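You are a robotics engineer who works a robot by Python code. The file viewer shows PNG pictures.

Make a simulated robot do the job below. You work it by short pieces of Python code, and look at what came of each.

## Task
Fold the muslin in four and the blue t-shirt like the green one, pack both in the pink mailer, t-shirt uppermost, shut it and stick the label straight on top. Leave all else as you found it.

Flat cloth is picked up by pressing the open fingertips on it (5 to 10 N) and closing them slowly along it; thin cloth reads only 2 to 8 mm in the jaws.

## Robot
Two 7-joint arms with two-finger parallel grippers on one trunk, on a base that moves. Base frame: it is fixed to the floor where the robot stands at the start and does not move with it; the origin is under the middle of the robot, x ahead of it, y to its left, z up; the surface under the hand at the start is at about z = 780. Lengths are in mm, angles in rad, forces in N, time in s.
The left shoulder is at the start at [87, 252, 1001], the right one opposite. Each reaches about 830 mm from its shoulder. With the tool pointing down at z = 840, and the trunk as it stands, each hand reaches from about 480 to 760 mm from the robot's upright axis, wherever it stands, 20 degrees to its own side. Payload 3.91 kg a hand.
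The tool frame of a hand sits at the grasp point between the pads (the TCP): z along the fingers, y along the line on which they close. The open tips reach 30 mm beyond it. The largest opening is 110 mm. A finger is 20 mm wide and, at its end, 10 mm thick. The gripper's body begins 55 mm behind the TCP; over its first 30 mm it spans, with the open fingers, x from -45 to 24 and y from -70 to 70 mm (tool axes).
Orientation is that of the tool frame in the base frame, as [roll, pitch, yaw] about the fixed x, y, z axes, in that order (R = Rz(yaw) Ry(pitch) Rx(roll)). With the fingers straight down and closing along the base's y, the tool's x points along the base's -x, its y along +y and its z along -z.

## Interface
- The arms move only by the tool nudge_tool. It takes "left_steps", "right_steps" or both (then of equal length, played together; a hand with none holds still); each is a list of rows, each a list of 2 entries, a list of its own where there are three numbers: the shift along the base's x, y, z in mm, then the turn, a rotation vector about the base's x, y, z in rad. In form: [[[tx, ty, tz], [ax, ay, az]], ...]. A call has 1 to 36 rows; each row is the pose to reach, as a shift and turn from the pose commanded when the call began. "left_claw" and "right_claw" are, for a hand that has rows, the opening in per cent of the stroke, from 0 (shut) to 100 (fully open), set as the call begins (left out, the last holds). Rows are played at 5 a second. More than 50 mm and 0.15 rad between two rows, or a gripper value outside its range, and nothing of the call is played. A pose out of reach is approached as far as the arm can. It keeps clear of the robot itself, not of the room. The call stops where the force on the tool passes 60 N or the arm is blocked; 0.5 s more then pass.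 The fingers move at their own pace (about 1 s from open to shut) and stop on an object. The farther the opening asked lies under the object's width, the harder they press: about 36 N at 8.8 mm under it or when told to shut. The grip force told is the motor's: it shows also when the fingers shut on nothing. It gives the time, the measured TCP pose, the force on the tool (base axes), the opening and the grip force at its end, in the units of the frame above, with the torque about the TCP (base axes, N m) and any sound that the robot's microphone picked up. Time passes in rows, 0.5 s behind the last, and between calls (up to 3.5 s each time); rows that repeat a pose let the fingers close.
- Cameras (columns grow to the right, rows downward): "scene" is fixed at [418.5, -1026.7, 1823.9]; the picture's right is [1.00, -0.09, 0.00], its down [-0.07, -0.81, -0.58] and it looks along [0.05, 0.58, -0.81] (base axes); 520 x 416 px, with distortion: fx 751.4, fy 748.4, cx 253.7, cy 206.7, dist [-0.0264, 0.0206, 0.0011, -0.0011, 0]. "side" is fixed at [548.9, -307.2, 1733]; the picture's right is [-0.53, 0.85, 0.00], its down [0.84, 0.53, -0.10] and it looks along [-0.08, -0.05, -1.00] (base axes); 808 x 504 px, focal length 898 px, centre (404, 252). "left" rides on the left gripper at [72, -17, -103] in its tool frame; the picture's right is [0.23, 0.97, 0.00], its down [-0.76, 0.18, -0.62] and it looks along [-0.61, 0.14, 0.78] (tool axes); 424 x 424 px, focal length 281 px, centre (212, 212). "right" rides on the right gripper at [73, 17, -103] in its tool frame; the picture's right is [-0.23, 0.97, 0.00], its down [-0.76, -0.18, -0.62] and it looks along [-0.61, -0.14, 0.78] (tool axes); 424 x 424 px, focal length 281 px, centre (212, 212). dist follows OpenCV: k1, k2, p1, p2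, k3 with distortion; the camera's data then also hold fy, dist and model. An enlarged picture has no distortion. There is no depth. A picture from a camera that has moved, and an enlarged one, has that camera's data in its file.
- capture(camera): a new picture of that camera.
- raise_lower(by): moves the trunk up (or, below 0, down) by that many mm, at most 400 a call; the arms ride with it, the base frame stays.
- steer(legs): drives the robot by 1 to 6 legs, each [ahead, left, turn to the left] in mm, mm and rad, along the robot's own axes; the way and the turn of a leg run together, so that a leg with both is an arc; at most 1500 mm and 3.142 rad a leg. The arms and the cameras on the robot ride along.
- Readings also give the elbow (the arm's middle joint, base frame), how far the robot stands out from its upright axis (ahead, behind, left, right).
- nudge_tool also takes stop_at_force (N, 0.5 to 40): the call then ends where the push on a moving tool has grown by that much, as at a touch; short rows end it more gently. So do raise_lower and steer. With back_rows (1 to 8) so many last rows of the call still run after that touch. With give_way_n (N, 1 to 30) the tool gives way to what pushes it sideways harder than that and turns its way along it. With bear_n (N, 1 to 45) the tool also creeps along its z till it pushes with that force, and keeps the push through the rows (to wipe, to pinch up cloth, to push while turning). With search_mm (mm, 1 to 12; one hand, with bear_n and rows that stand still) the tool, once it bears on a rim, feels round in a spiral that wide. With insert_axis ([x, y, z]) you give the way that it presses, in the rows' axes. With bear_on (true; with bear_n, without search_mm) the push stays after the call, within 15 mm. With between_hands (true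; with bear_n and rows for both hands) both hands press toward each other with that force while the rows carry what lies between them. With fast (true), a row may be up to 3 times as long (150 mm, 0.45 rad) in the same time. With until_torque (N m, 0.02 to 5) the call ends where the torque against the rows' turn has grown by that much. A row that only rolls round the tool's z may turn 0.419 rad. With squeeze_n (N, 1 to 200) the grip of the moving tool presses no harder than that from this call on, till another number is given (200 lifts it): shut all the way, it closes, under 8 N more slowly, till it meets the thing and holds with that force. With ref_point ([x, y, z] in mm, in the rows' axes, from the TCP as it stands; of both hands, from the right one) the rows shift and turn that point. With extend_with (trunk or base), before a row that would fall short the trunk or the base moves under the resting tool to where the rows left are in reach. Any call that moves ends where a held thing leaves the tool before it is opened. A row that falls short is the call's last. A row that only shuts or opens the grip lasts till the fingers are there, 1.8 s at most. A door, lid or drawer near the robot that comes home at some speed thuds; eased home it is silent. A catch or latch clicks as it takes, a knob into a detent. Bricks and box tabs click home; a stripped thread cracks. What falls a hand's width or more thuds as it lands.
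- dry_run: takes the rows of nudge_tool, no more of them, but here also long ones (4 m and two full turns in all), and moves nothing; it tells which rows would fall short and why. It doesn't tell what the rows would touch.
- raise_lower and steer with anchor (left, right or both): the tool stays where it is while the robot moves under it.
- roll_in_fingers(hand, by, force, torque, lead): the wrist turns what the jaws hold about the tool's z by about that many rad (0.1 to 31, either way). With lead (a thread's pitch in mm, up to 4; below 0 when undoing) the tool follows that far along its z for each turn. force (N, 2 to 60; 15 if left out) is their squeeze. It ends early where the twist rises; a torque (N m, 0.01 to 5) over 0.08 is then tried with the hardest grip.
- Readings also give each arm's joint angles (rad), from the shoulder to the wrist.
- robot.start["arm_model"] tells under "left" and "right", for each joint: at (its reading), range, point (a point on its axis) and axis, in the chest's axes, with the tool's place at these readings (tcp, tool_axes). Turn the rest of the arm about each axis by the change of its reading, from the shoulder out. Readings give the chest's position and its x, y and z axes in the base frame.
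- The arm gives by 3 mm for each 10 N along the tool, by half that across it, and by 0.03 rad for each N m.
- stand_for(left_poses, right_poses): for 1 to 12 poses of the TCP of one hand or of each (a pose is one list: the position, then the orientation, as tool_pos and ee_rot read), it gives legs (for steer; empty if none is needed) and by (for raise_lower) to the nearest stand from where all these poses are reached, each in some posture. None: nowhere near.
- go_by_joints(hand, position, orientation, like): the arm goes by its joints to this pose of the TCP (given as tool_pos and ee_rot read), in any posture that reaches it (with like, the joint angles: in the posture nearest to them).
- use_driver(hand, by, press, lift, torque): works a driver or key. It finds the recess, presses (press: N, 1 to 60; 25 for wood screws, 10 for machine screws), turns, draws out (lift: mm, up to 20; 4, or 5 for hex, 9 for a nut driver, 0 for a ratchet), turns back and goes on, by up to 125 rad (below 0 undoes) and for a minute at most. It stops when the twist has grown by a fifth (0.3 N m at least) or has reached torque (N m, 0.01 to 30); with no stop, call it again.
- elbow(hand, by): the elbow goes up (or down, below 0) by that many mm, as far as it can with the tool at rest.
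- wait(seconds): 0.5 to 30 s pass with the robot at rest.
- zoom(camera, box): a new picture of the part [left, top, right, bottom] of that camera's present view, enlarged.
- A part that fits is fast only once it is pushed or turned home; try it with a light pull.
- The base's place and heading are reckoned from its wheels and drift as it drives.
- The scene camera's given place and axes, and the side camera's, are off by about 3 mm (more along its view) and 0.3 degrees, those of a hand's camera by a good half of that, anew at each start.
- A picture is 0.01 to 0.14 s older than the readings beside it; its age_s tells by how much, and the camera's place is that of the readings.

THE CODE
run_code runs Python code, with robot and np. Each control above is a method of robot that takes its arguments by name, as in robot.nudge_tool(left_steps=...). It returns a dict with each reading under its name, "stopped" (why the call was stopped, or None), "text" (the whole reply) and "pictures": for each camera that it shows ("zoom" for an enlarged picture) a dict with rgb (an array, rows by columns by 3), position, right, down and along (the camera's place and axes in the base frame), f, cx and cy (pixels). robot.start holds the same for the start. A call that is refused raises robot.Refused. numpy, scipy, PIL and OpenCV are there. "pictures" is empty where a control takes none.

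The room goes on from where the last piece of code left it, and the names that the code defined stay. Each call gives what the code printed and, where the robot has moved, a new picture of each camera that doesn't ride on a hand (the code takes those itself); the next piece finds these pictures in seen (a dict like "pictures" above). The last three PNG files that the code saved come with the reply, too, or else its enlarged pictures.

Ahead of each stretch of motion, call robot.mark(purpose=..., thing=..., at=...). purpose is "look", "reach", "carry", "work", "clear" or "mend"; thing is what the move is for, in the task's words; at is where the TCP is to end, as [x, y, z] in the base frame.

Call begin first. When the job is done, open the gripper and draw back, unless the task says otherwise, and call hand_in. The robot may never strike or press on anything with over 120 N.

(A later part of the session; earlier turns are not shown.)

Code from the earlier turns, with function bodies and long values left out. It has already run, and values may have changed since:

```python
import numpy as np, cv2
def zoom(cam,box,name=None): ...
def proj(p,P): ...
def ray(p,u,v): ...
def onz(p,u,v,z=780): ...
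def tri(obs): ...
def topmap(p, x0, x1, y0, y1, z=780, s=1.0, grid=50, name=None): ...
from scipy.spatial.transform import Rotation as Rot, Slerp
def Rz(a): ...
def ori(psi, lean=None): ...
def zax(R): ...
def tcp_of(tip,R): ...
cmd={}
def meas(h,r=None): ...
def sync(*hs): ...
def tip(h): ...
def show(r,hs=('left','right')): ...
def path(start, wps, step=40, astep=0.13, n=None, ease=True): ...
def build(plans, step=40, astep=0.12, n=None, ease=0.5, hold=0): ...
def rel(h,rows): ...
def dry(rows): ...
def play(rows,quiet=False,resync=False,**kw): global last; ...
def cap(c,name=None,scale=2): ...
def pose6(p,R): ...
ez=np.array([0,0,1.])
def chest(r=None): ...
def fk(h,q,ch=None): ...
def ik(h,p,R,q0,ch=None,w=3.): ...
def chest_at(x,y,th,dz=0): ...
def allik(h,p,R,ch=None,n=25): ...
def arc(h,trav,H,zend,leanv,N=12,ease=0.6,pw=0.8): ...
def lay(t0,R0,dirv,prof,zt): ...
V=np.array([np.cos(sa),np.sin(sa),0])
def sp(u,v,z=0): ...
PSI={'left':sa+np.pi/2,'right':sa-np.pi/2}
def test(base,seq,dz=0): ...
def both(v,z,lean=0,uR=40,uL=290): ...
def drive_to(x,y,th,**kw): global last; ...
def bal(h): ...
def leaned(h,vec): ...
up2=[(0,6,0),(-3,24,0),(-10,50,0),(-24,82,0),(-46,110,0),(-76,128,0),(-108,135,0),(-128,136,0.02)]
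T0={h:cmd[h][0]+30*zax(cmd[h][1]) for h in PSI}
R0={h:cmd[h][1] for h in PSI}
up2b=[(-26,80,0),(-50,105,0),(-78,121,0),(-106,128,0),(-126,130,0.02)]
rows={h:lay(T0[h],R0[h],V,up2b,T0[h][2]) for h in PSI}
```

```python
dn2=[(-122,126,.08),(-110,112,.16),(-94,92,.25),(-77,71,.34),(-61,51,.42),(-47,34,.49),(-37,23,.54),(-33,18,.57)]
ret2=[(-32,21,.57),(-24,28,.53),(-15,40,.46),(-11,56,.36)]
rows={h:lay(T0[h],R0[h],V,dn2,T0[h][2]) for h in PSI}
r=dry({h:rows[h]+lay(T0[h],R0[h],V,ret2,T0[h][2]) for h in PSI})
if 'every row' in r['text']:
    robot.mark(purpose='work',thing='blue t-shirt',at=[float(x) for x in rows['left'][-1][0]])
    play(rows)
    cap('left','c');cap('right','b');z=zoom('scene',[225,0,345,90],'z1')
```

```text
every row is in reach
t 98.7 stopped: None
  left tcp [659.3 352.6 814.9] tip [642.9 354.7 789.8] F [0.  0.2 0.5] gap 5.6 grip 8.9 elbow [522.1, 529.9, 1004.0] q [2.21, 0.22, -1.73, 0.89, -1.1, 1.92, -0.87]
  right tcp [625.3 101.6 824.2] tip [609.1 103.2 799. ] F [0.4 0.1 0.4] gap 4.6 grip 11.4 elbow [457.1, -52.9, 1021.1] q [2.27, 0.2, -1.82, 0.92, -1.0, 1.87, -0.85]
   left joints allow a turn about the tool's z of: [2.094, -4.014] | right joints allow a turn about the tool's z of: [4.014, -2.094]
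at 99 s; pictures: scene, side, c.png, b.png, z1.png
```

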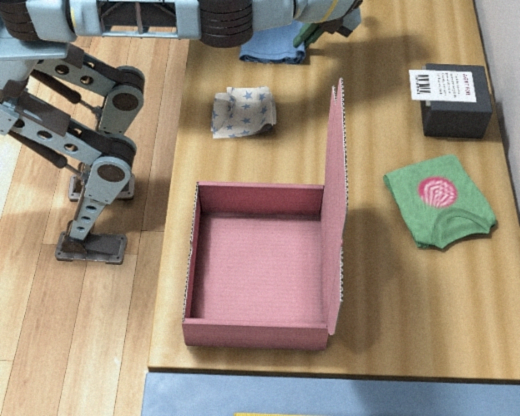

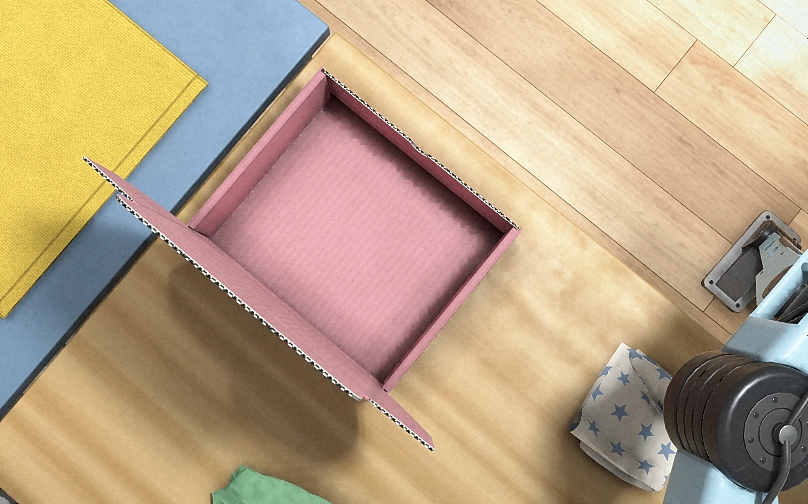

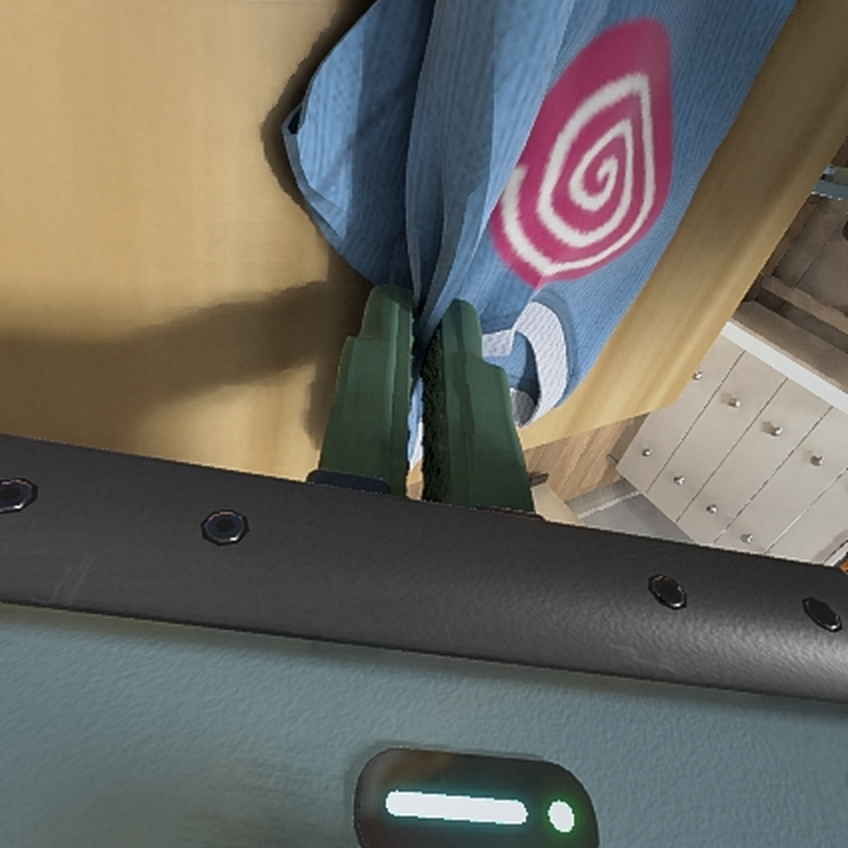

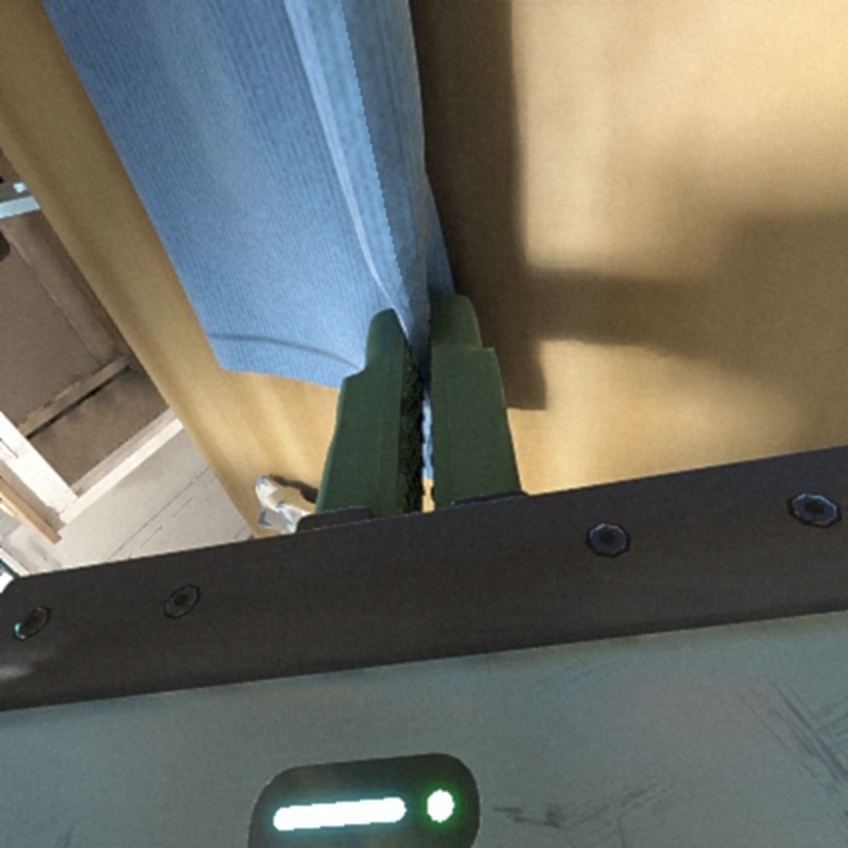

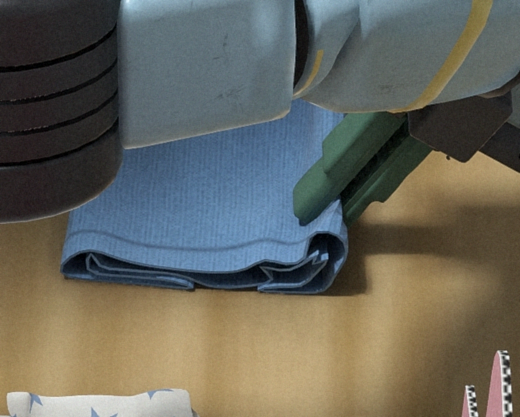

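```python
Lp=cap('left');print(onz(Lp,283/2,128/2,780),onz(Lp,378/2,0,780),onz(Lp,375/2,285/2,780),Lp['position'])
topmap(Lp,500,760,240,440,z=780,s=3,grid=20,name='c');z=zoom('left',[110,0,250,160],'z1')
```

```text
[676.3 306.  780. ] [657.5 285.  780. ] [652.9 343.7 780. ] [720.7 271.8 890.8]
at 99 s; pictures: c.png, z1.png
```

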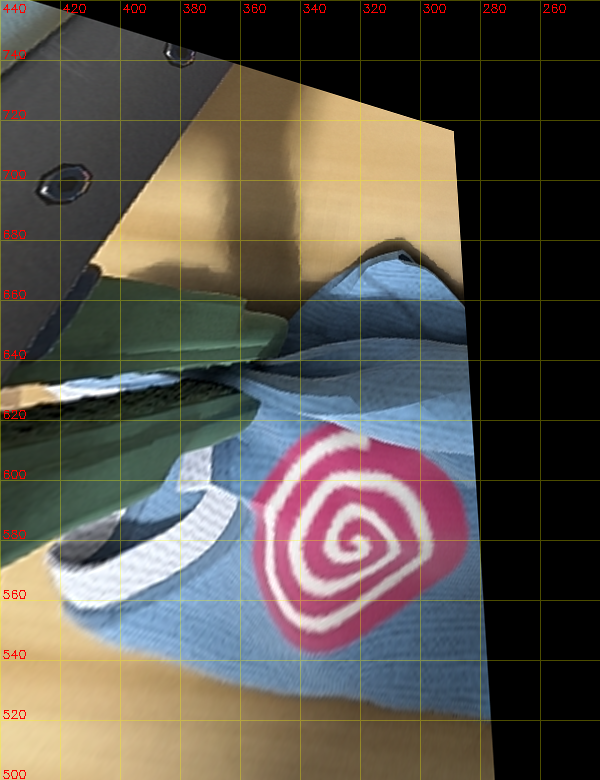

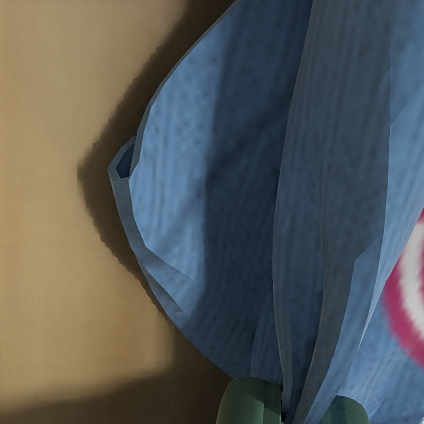

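```python
sh={'left':8,'right':2}
rows={h:lay(T0[h],R0[h],V,[(-33+sh[h],18,.57)],T0[h][2]) for h in PSI}
play(rows,quiet=True)
rows={h:lay(T0[h],R0[h],V,[(s+sh[h],z,l) for s,z,l in ret2+[(-16,76,.24),(-30,98,.12),(-44,116,0.02),(-52,124,-.03)]],T0[h][2]) for h in PSI}
r=dry(rows)
if 'every row' in r['text']:
    robot.mark(purpose='clear',thing='blue t-shirt',at=[float(x) for x in rows['left'][-1][0]])
    play(rows,left_claw=20,right_claw=20,squeeze_n=30)
    Lp=cap('left');Rp=cap('right')
    topmap(Lp,480,740,240,450,z=788,s=3,grid=20,name='c');topmap(Rp,450,710,20,230,z=795,s=3,grid=20,name='b');
    z=zoom('scene',[225,0,345,90],'z1')
```

```text
every row is in reach
t 101.5 stopped: None
  left tcp [631.4 356.  926.1] tip [631.8 355.9 896.1] F [0.3 0.1 0.4] gap 21.6 grip 0.0 elbow [488.2, 631.0, 1099.0] q [2.54, 0.53, -1.7, 1.62, -1.29, 1.59, -0.5]
  right tcp [591.1 105.1 935.1] tip [591.9 105.  905.1] F [-0.1  0.1  0.4] gap 21.8 grip 0.0 elbow [398.9, -139.0, 1123.9] q [2.62, 0.48, -1.78, 1.65, -1.22, 1.53, -0.45]
   left joints allow a turn about the tool's z of: [2.443, -3.665] | right joints allow a turn about the tool's z of: [3.665, -2.618]
at 101 s; pictures: scene, side, c.png, b.png, z1.png
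```

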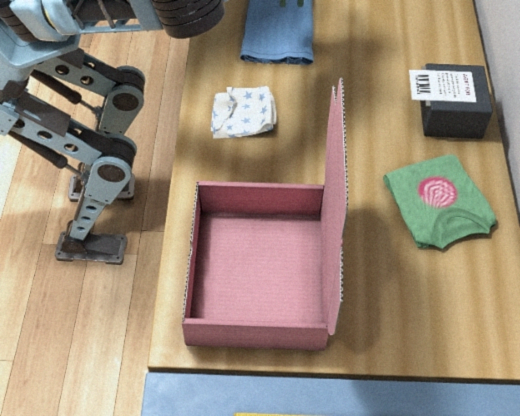

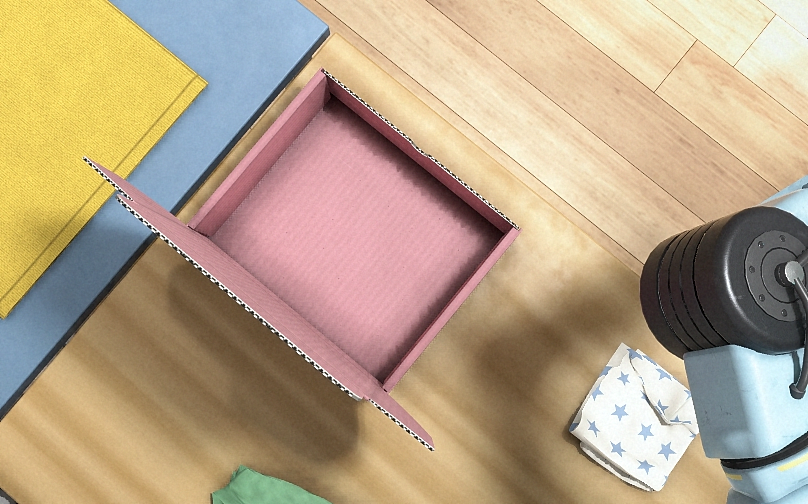

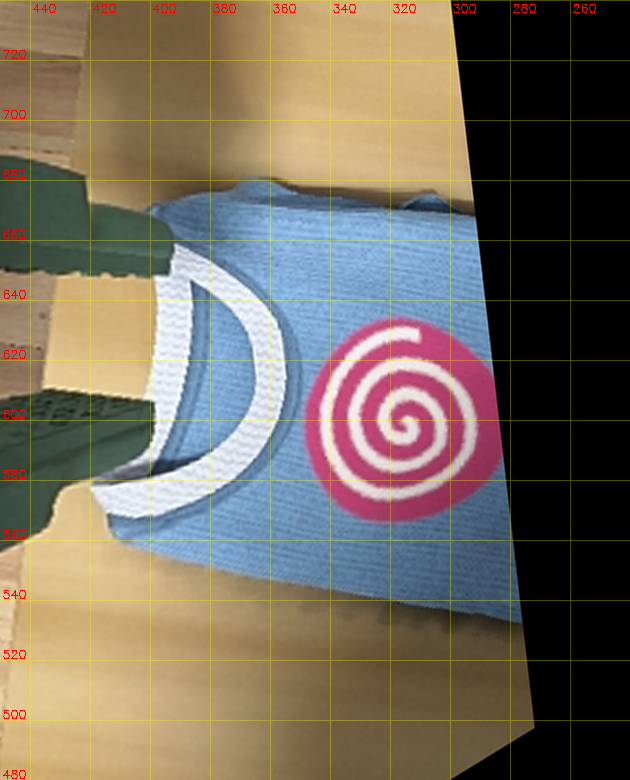

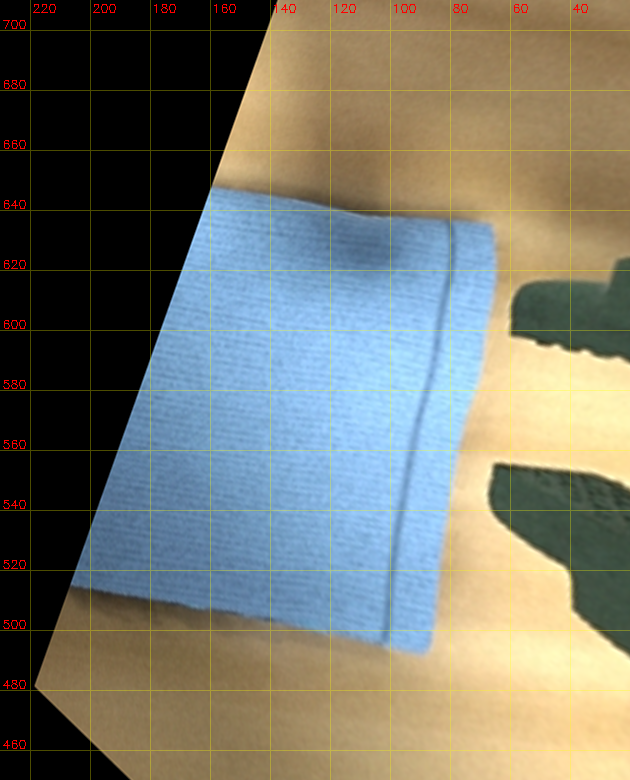

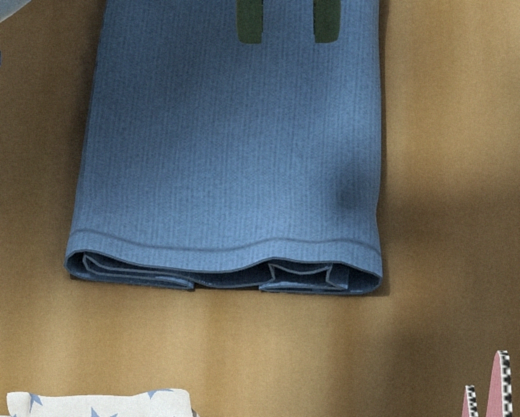

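```python
fa=-0.15
Vv=np.array([np.cos(fa),np.sin(fa),0]);Uu=np.array([-Vv[1],Vv[0],0])
Cc=np.array([590,240,0.])
RF={'left':ori(fa,-Vv*0.32),'right':ori(fa-np.pi,Vv*0.17)}
TF={'left':Cc-37*Vv+ez*783,'right':Cc+39*Vv+np.array([-2,3,790.])}
def pair(Tt,Rr,prof):
    # prof rows: (along U, along V, height, lean toward U, lean toward V), turned about the middle of the tips
    mid=(Tt['left']+Tt['right'])/2;out={h:[] for h in Tt}
    for su,sv,z,lu,lv in prof:
        Q_=Rot.from_rotvec(np.cross(ez,Uu*lu+Vv*lv))
        for h in Tt:
            d=Tt[h]-mid;dz=d[2];d=d*np.array([1,1,0])
            R=Q_*Rr[h];out[h].append((tcp_of(mid+su*Uu+sv*Vv+(z+dz)*ez+Q_.apply(d),R),R))
    return out
hov={h:(tcp_of(TF[h]+45*ez,RF[h]),RF[h]) for h in PSI}
mids={'left':(np.array([560,320,915.]),ori(0.6,-Vv*.2)),'right':(np.array([630,150,915.]),ori(-2.55,Vv*.08))}
app=build({h:[mids[h],hov[h]] for h in PSI},astep=0.14,ease=0.3)
up3=[(0,0,8,0,0),(2,-2,28,0,0),(8,-8,58,-.02,0),(20,-17,92,-.07,0),(38,-27,123,-.14,0),(58,-35,147,-.22,0),(74,-40,161,-.29,0),(82,-42,165,-.33,0)]
dn3=[(76,-42,158,-.37,0),(60,-42,143,-.41,0),(38,-42,122,-.45,0),(14,-42,99,-.48,0),(-10,-42,76,-.51,0),(-32,-42,55,-.54,0),(-50,-42,38,-.56,0),(-62,-42,27,-.58,0),(-67,-42,22,-.59,0)]
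ret3=[(-68,-42,25,-.59,0),(-77,-42,33,-.55,0),(-87,-42,46,-.48,0)]
a=pair(TF,RF,[(0,0,0,0,0)]+up3[1::2]+dn3[1::2]+ret3)
print(len(app['left']));r=dry({h:app[h]+a[h] for h in PSI})
```

```text
15
left hand would fall short: row 24, 25, 26, 27 (row 24: the arm would meet the robot's body; short by 17.0 mm and 0.017 rad; the last pose is in reach with the trunk moved by 100.0 mm; with extend_with the robot looks for a place from which the rows are in reach)
at 101 s; pictures: scene, side
```

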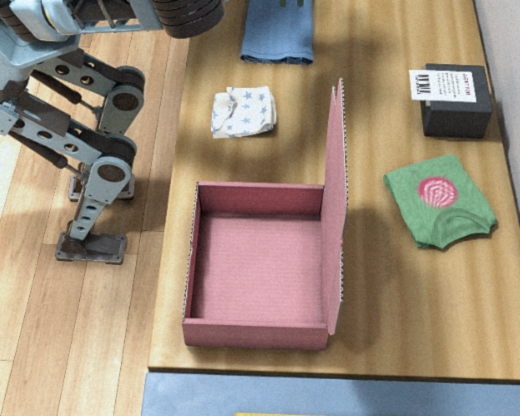

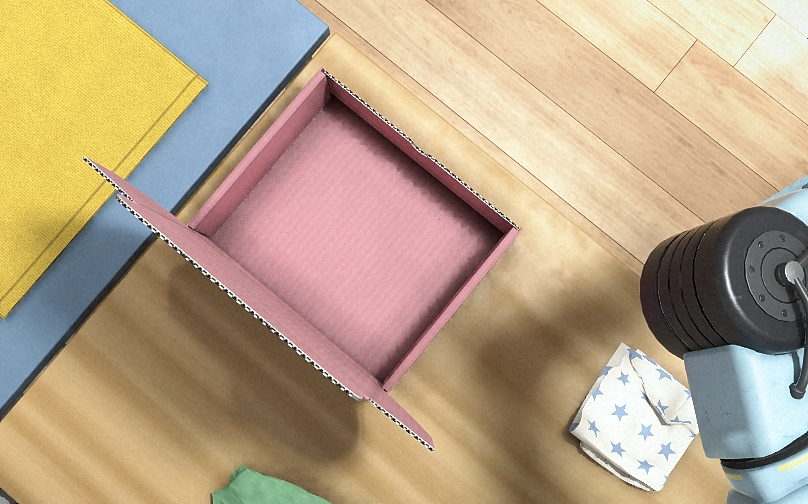

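```python
def mk(du,dv):
    up=[(su*(82+du)/82,sv*dv/-42,z,lu,lv) for su,sv,z,lu,lv in up3]
    dn=[(su+du,dv,z,lu,lv) for su,sv,z,lu,lv in dn3]
    rt=[(su+du,dv,z,lu,lv) for su,sv,z,lu,lv in ret3]
    return up,dn,rt
for du,dv in ((45,-42),(60,-42),(60,-20),(75,-42),(60,-65)):
    up,dn,rt=mk(du,dv);a=pair(TF,RF,[(0,0,0,0,0)]+up[1::2]+dn[1::2]+rt)
    print(du,dv,end=' ');r=dry({h:app[h]+a[h] for h in PSI})
```

```text
45 -42 every row is in reach
60 -42 every row is in reach
60 -20 right hand would fall short: row 20 (row 20: the arm would meet the robot's body; short by 32.0 mm and 0.087 rad; another posture of the arm reaches the last pose; with extend_with the robot looks for a place from which the rows are in reach)
75 -42 right hand would fall short: row 20 (row 20: the arm would meet the robot's body; short by 32.0 mm and 0.07 rad; another posture of the arm reaches the last pose; with extend_with the robot looks for a place from which the rows are in reach)
60 -65 every row is in reach
at 101 s; pictures: scene, side
```

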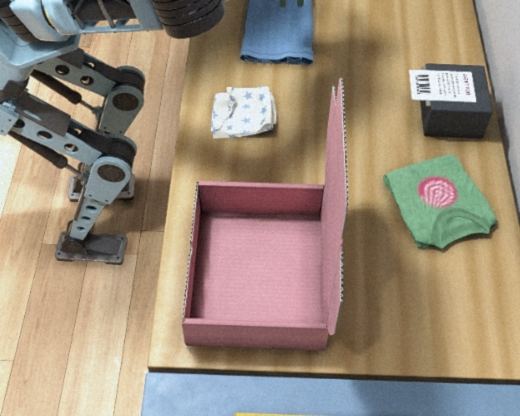

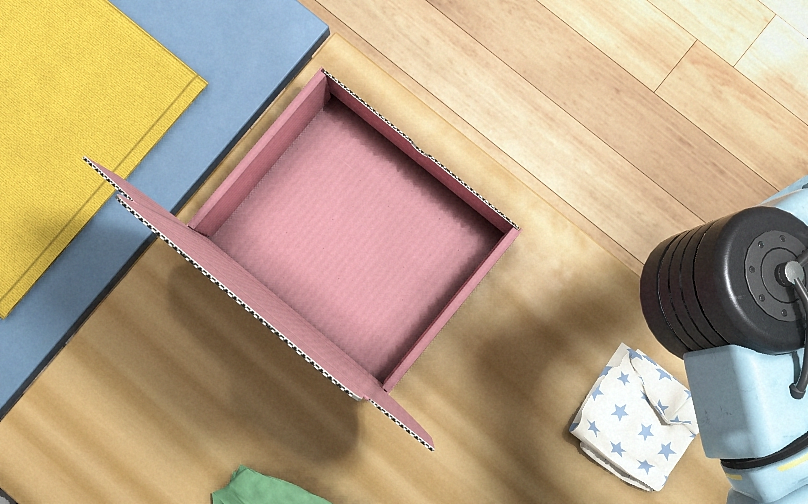

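```python
robot.mark(purpose='reach',thing='blue t-shirt',at=[float(x) for x in tcp_of(TF['left'],RF['left'])])
play(app,left_claw=60,right_claw=60)
Lp=cap('left','a');Rp=cap('right')
topmap(Lp,460,700,60,430,z=788,s=2.4,grid=20,name='c');topmap(Rp,480,720,60,430,z=796,s=2.4,grid=20,name='b');
```

```text
t 105.0 stopped: None
  left tcp [545.1 247.4 851.7] tip [554.6 246.1 823.3] F [0.4 0.3 0.5] gap 66.1 grip 0.0 elbow [510.0, 559.0, 1081.9] q [2.45, 0.31, -1.74, 1.99, -1.71, 1.41, -1.48]
  right tcp [632.1 235.9 859.6] tip [626.9 236.9 830.1] F [-0.1 -0.2  0.4] gap 66.2 grip 0.1 elbow [453.0, 11.0, 1094.1] q [2.5, 0.0, -1.97, 1.12, -0.95, 1.46, 1.01]
   left joints allow a turn about the tool's z of: [1.396, -4.712] | right joints allow a turn about the tool's z of: [2.269, -4.014]
at 105 s; pictures: scene, side, a.png, c.png, b.png
```

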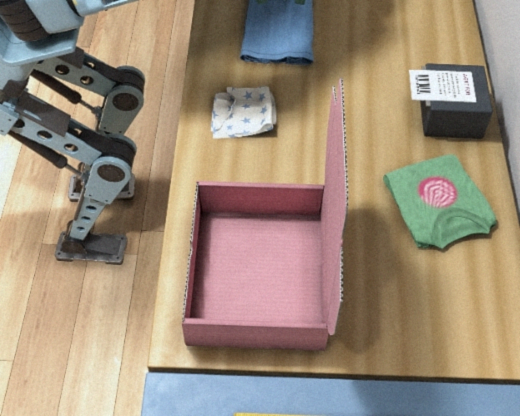

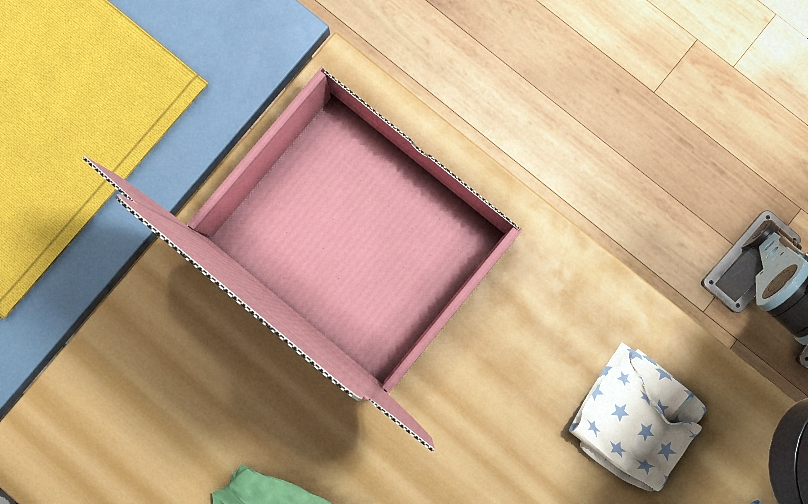

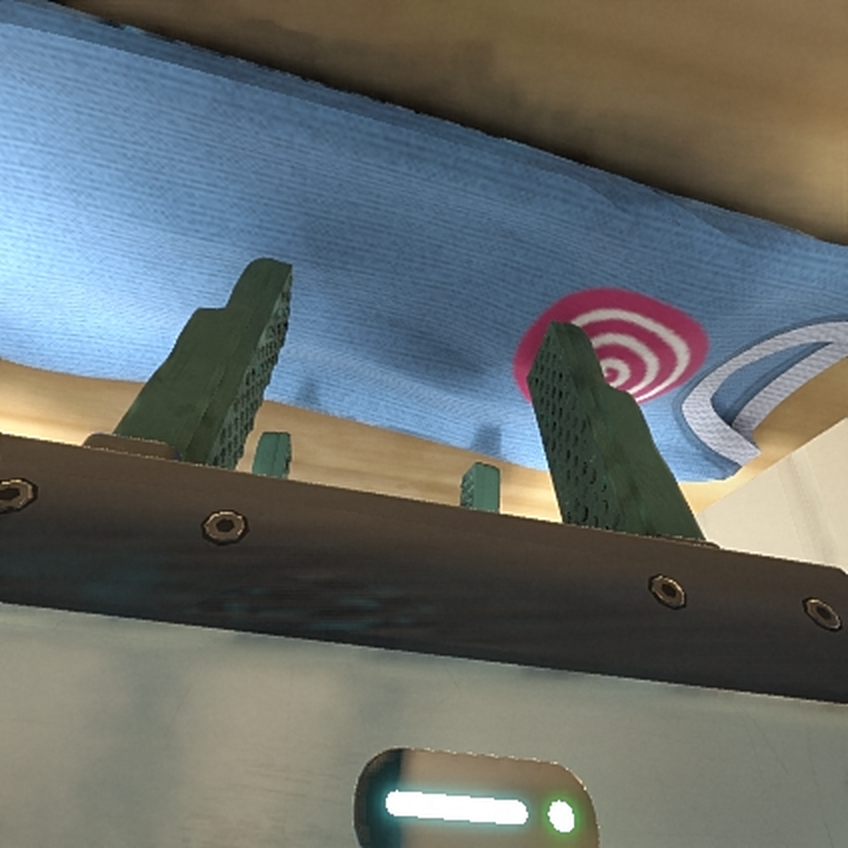

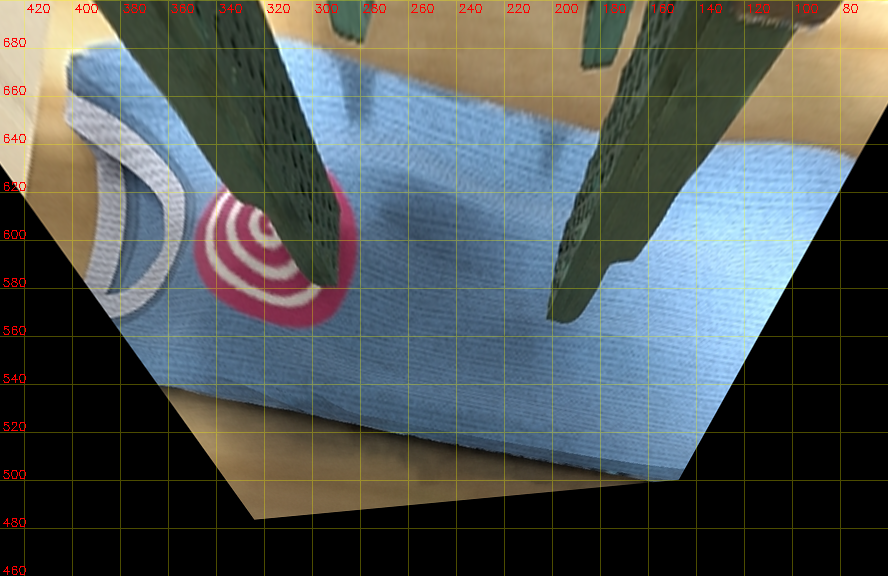

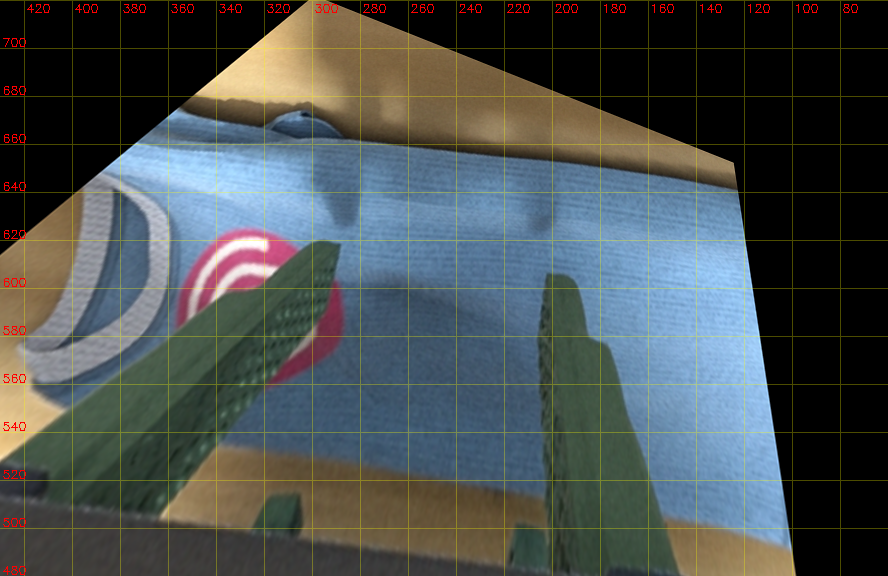

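```python
TF={'left':np.array([548,246,782.]),'right':np.array([626,239,790.])}
rows=build({h:[(tcp_of(TF[h],RF[h])-9*zax(RF[h]),RF[h])] for h in PSI},step=13);play(rows,quiet=True)
play({h:[cmd[h]]*6 for h in PSI},bear_n=9,resync=True)
for h in PSI: bal(h)
cap('left','c');cap('right','b');
```

```text
t 107.5 stopped: None
  left tcp [537.5 247.9 811.2] tip [547.  246.6 782.8] F [-1.4  1.9  9.6] gap 65.9 grip 0.1 elbow [515.8, 555.1, 1058.9] q [2.39, 0.3, -1.8, 2.01, -1.8, 1.38, -1.43]
  right tcp [631.6 238.  819.2] tip [626.6 239.2 789.7] F [ 1.1 -1.2  8.5] gap 66.1 grip 0.1 elbow [458.0, 11.0, 1072.9] q [2.44, 0.0, -2.0, 1.13, -0.99, 1.39, 1.02]
   left joints allow a turn about the tool's z of: [1.571, -4.712] | right joints allow a turn about the tool's z of: [2.094, -4.014]
left centre of press [-13.7  -9.5   0. ] along closing -11.4 of 37.95
right centre of press [11.8 25.3  0. ] along closing -26.8 of 38.05
at 108 s; pictures: scene, side, c.png, b.png
```

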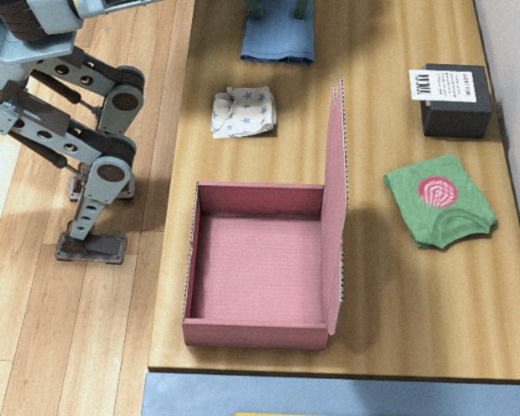

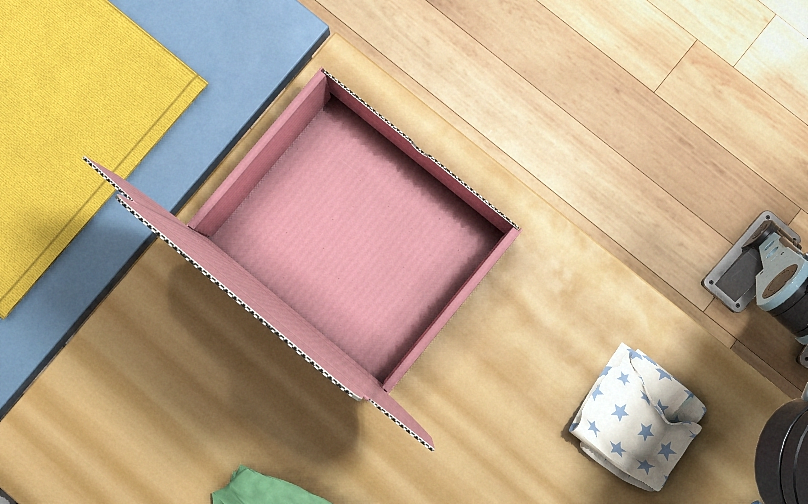

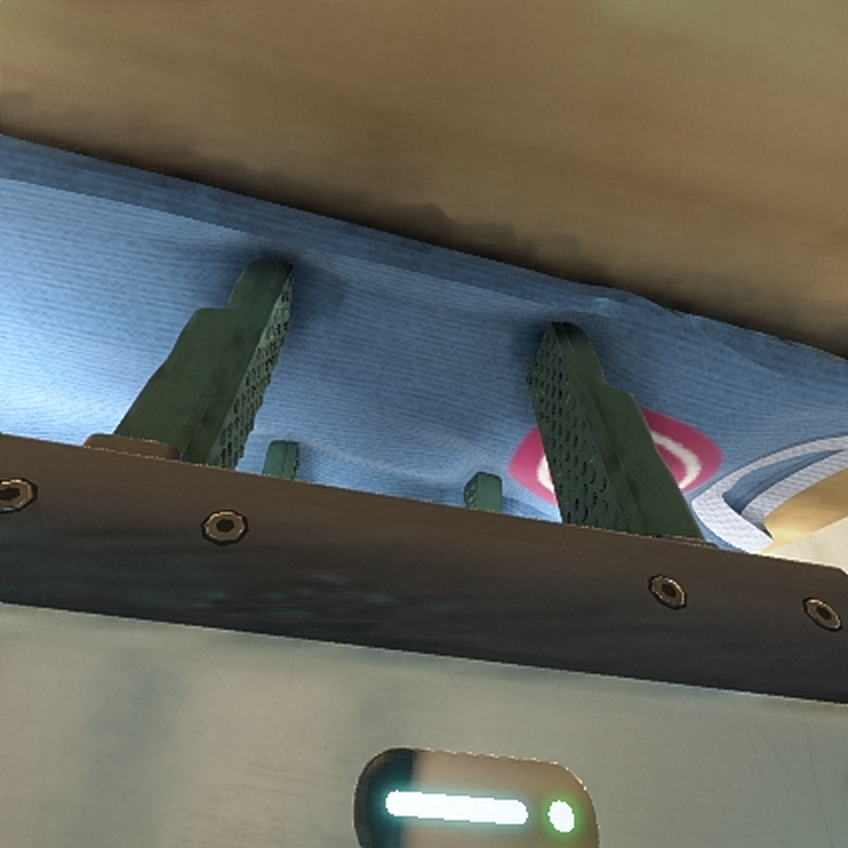

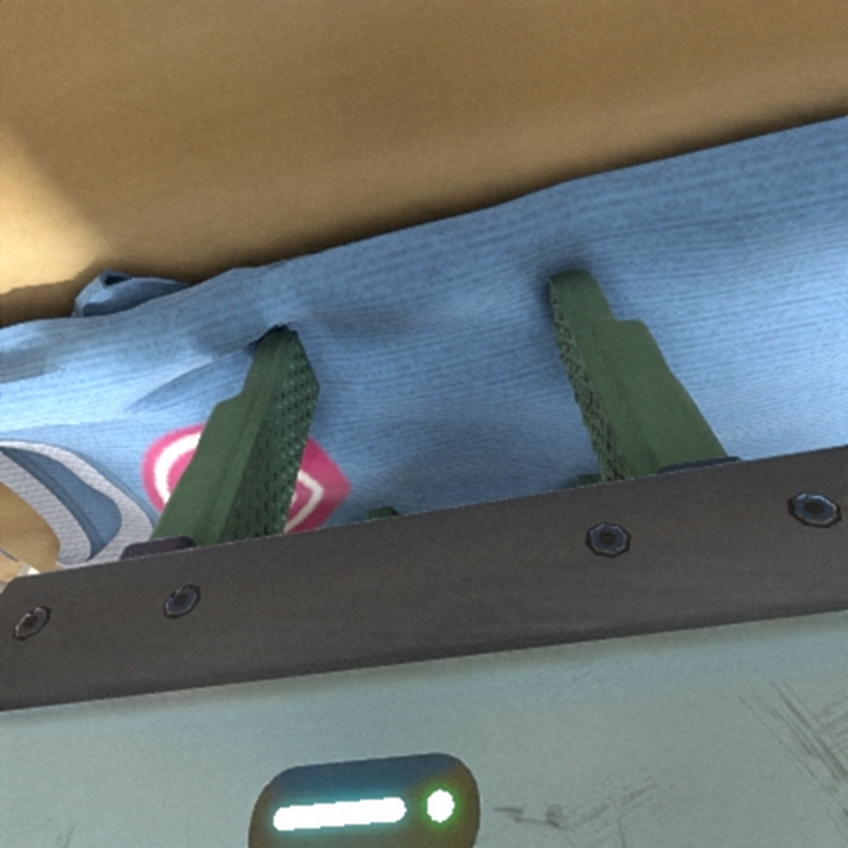

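```python
robot.mark(purpose='work',thing='blue t-shirt',at=[float(x) for x in cmd['left'][0]])
play({'left':[leaned('left',Uu*0.004)]*20,'right':[leaned('right',-Uu*0.016)]*20},bear_n=9,left_claw=0,right_claw=0,squeeze_n=7,resync=True)
for h in PSI: bal(h)
cap('left','c');cap('right','b');z=zoom('scene',[225,0,345,90],'z1')
```

```text
t 112.1 stopped: None
  left tcp [538.5 247.7 810.9] tip [548.2 246.2 782.5] F [ 1.1 -1.2  8.3] gap 9.4 grip 8.0 elbow [516.2, 555.8, 1057.9] q [2.38, 0.3, -1.8, 2.02, -1.81, 1.38, -1.42]
  right tcp [631.1 238.5 819.2] tip [626.  240.1 789.7] F [0.2 1.  9.2] gap 13.0 grip 4.4 elbow [458.0, 8.1, 1072.0] q [2.44, 0.01, -1.99, 1.14, -0.99, 1.38, 1.02]
   left joints allow a turn about the tool's z of: [1.571, -4.712] | right joints allow a turn about the tool's z of: [2.269, -4.014]
left centre of press [-15.9   8.    0. ] along closing 5.5 of 9.7
right centre of press [6.6 1.7 0. ] along closing -2.6 of 11.5
at 112 s; pictures: scene, side, c.png, b.png, z1.png
```

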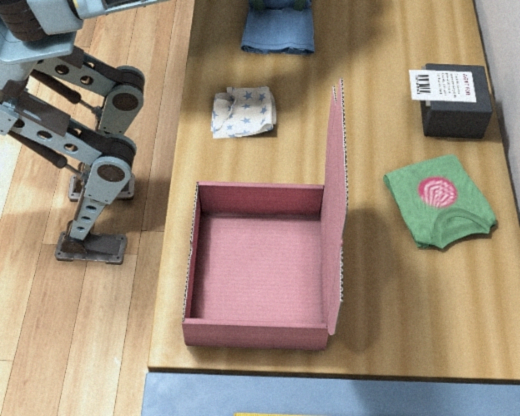

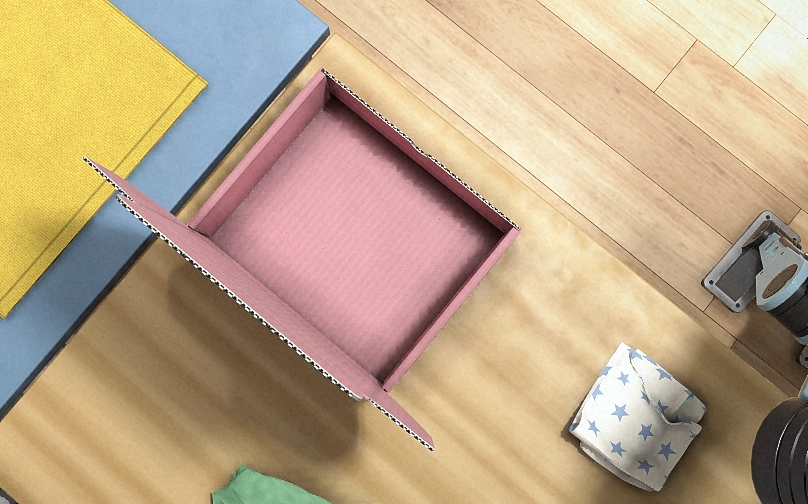

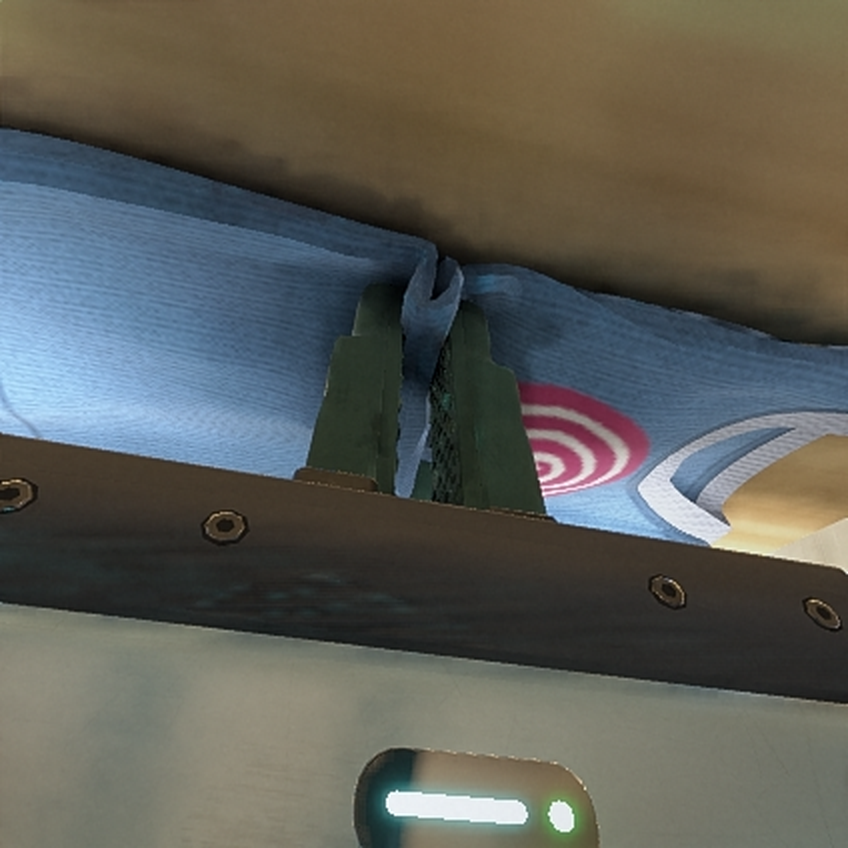

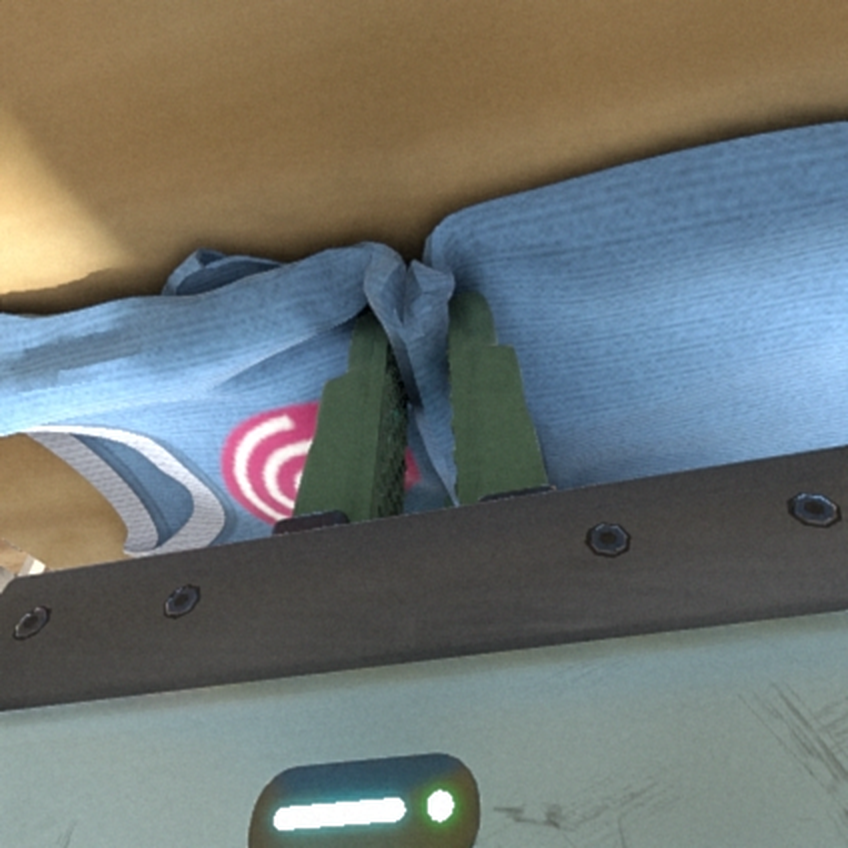

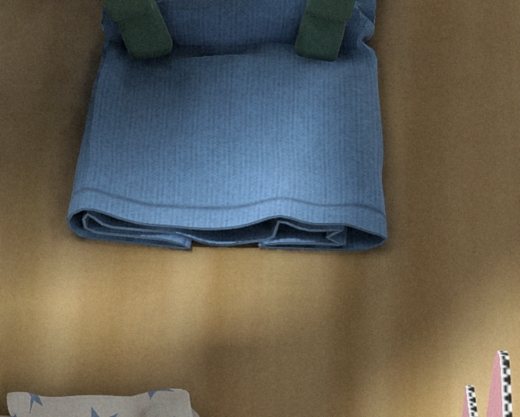

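```python
T0={h:cmd[h][0]+30*zax(cmd[h][1]) for h in PSI};R0={h:cmd[h][1] for h in PSI}
up,dn,rt=mk(52,-50)
rows=pair(T0,R0,[(0,0,1,0,0)]+up)
r=dry({h:rows[h]+pair(T0,R0,dn+rt)[h] for h in PSI})
if 'every row' in r['text']:
    robot.mark(purpose='work',thing='blue t-shirt',at=[float(x) for x in rows['left'][-1][0]])
    play(rows,squeeze_n=12,left_claw=0,right_claw=0)
    cap('left','c');cap('right','b');z=zoom('scene',[205,0,345,90],'z1')
```

```text
every row is in reach
t 114.5 stopped: None
  left tcp [507.9 379.2 969.6] tip [518.7 386.9 942.7] F [ 0.5 -0.1  0.1] gap 7.7 grip 11.4 elbow [460.0, 638.0, 1156.1] q [2.74, 0.54, -1.65, 2.2, -1.4, 1.79, -1.64]
  right tcp [600.8 367.8 979.4] tip [597.1 378.8 951.7] F [-0.3 -0.3  0.1] gap 8.3 grip 18.1 elbow [440.9, 52.0, 1125.0] q [2.59, -0.11, -1.7, 1.04, -0.84, 1.38, 1.12]
   left joints allow a turn about the tool's z of: [1.396, -4.538] | right joints allow a turn about the tool's z of: [2.094, -4.189]
at 116 s; pictures: scene, side, c.png, b.png, z1.png
```

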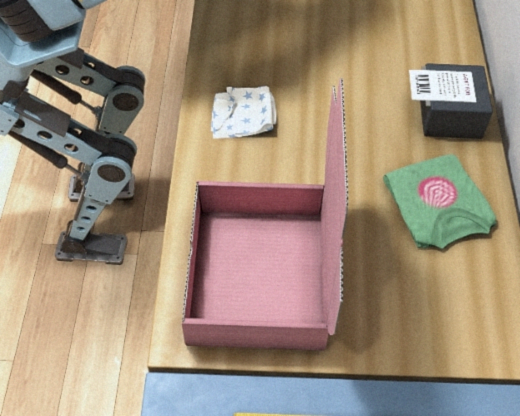

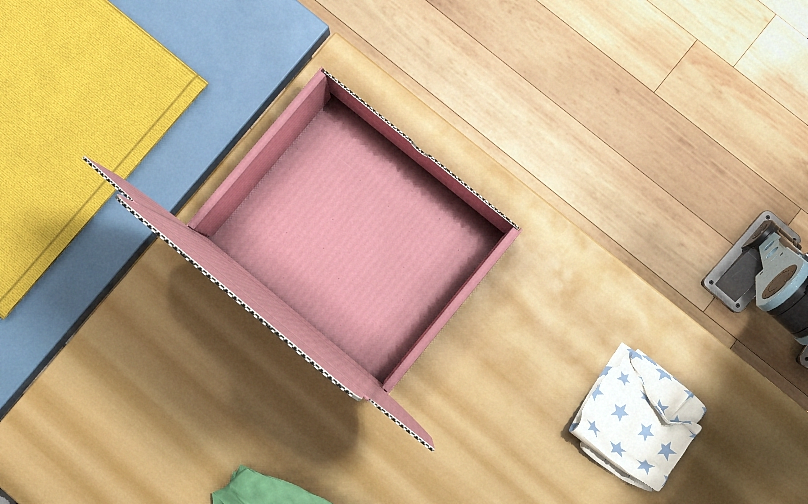

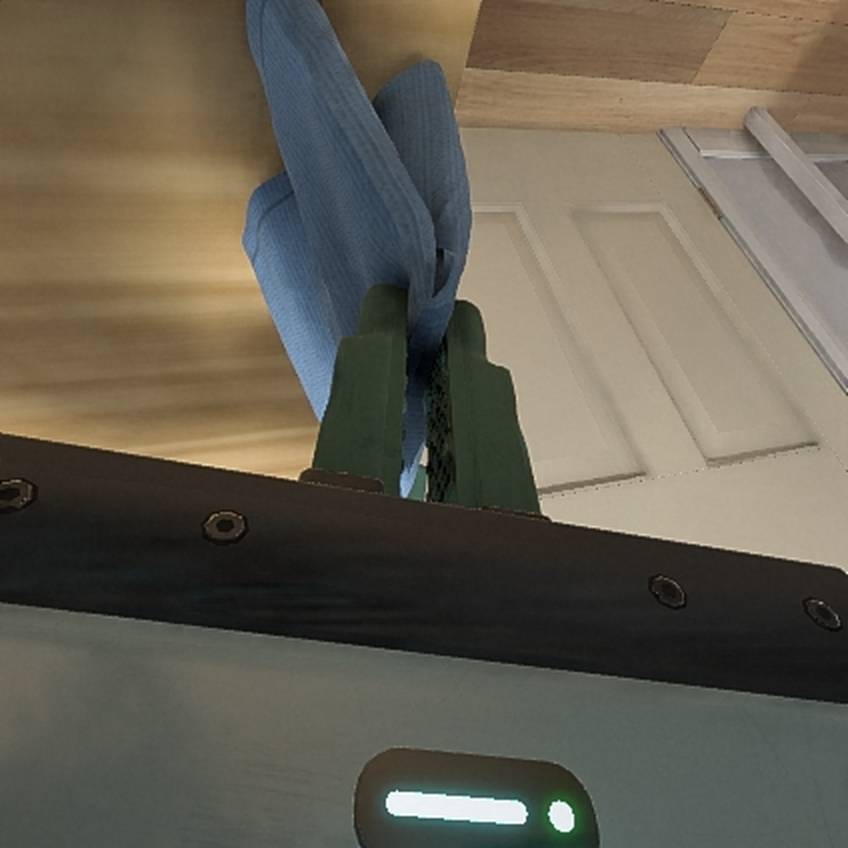

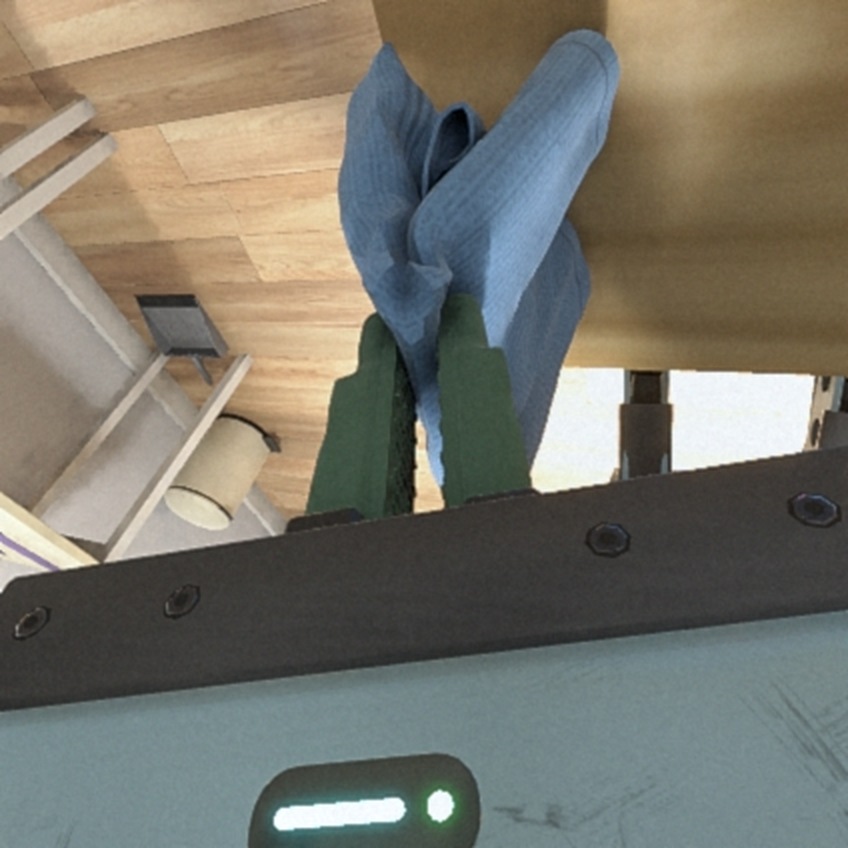

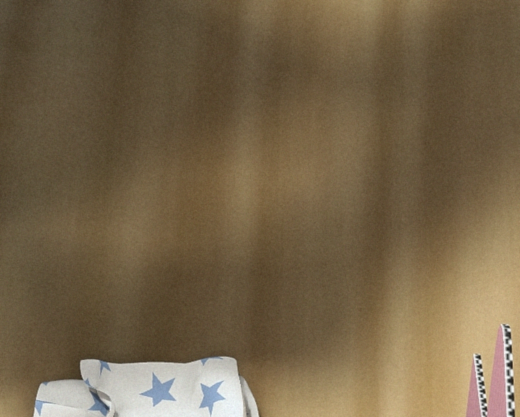

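```python
Lp=cap('left');Rp=cap('right')
print('hem far',tri([(Rp,598/2,40/2),(Lp,252/2,205/2)]))
print('hem near',tri([(Rp,580/2,255/2),(Lp,262/2,-10/2)]))
print(onz(Rp,387/2,45/2,805),onz(Lp,430/2,62/2,800),tip('left'),tip('right'))
```

```text
hem far (array([601.8, 348.3, 780.1]), [5.976362927949557, 5.976362927949509])
hem near (array([505. , 370.2, 786.5]), [6.966680398572189, 6.966680398572208])
[632.3 433.1 805. ] [524.7 425.9 800. ] [518.7 386.9 942.7] [597.1 378.8 951.7]
at 117 s; pictures: none, as the robot has not moved
```

```python
dn=[(su,-50,z,l,0) for su,z,l in [(127,163,-.39),(110,156,-.44),(88,142,-.48),(64,122,-.51),(40,99,-.53),(18,74,-.55),(0,51,-.57),(-13,33,-.58),(-18,23,-.59)]]
rt=[(su,-50,z,l,0) for su,z,l in [(-19,26,-.59),(-28,35,-.54),(-38,48,-.47)]]
rows=pair(T0,R0,dn)
r=dry({h:rows[h]+pair(T0,R0,rt)[h] for h in PSI})
if 'every row' in r['text']:
    robot.mark(purpose='work',thing='blue t-shirt',at=[float(x) for x in rows['left'][-1][0]])
    play(rows)
    cap('left','c');cap('right','b');z=zoom('scene',[205,0,345,90],'z1')
```

```text
every row is in reach
t 119.1 stopped: None
  left tcp [484.2 222.8 823.2] tip [496.  236.9 799.5] F [0.5 0.2 1.1] gap 7.5 grip 10.6 elbow [492.0, 410.0, 1084.0] q [2.48, -0.15, -1.87, 1.79, -1.54, 1.81, -1.41]
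  right tcp [576.4 210.2 833.9] tip [573.8 227.7 809.7] F [ 0.2 -0.5  0.6] gap 8.2 grip 18.2 elbow [417.1, -150.0, 1035.9] q [2.34, 0.51, -1.8, 1.7, -1.0, 0.93, 0.96]
   left joints allow a turn about the tool's z of: [1.571, -0.873] | right joints allow a turn about the tool's z of: [2.793, -4.014]
at 120 s; pictures: scene, side, c.png, b.png, z1.png
```

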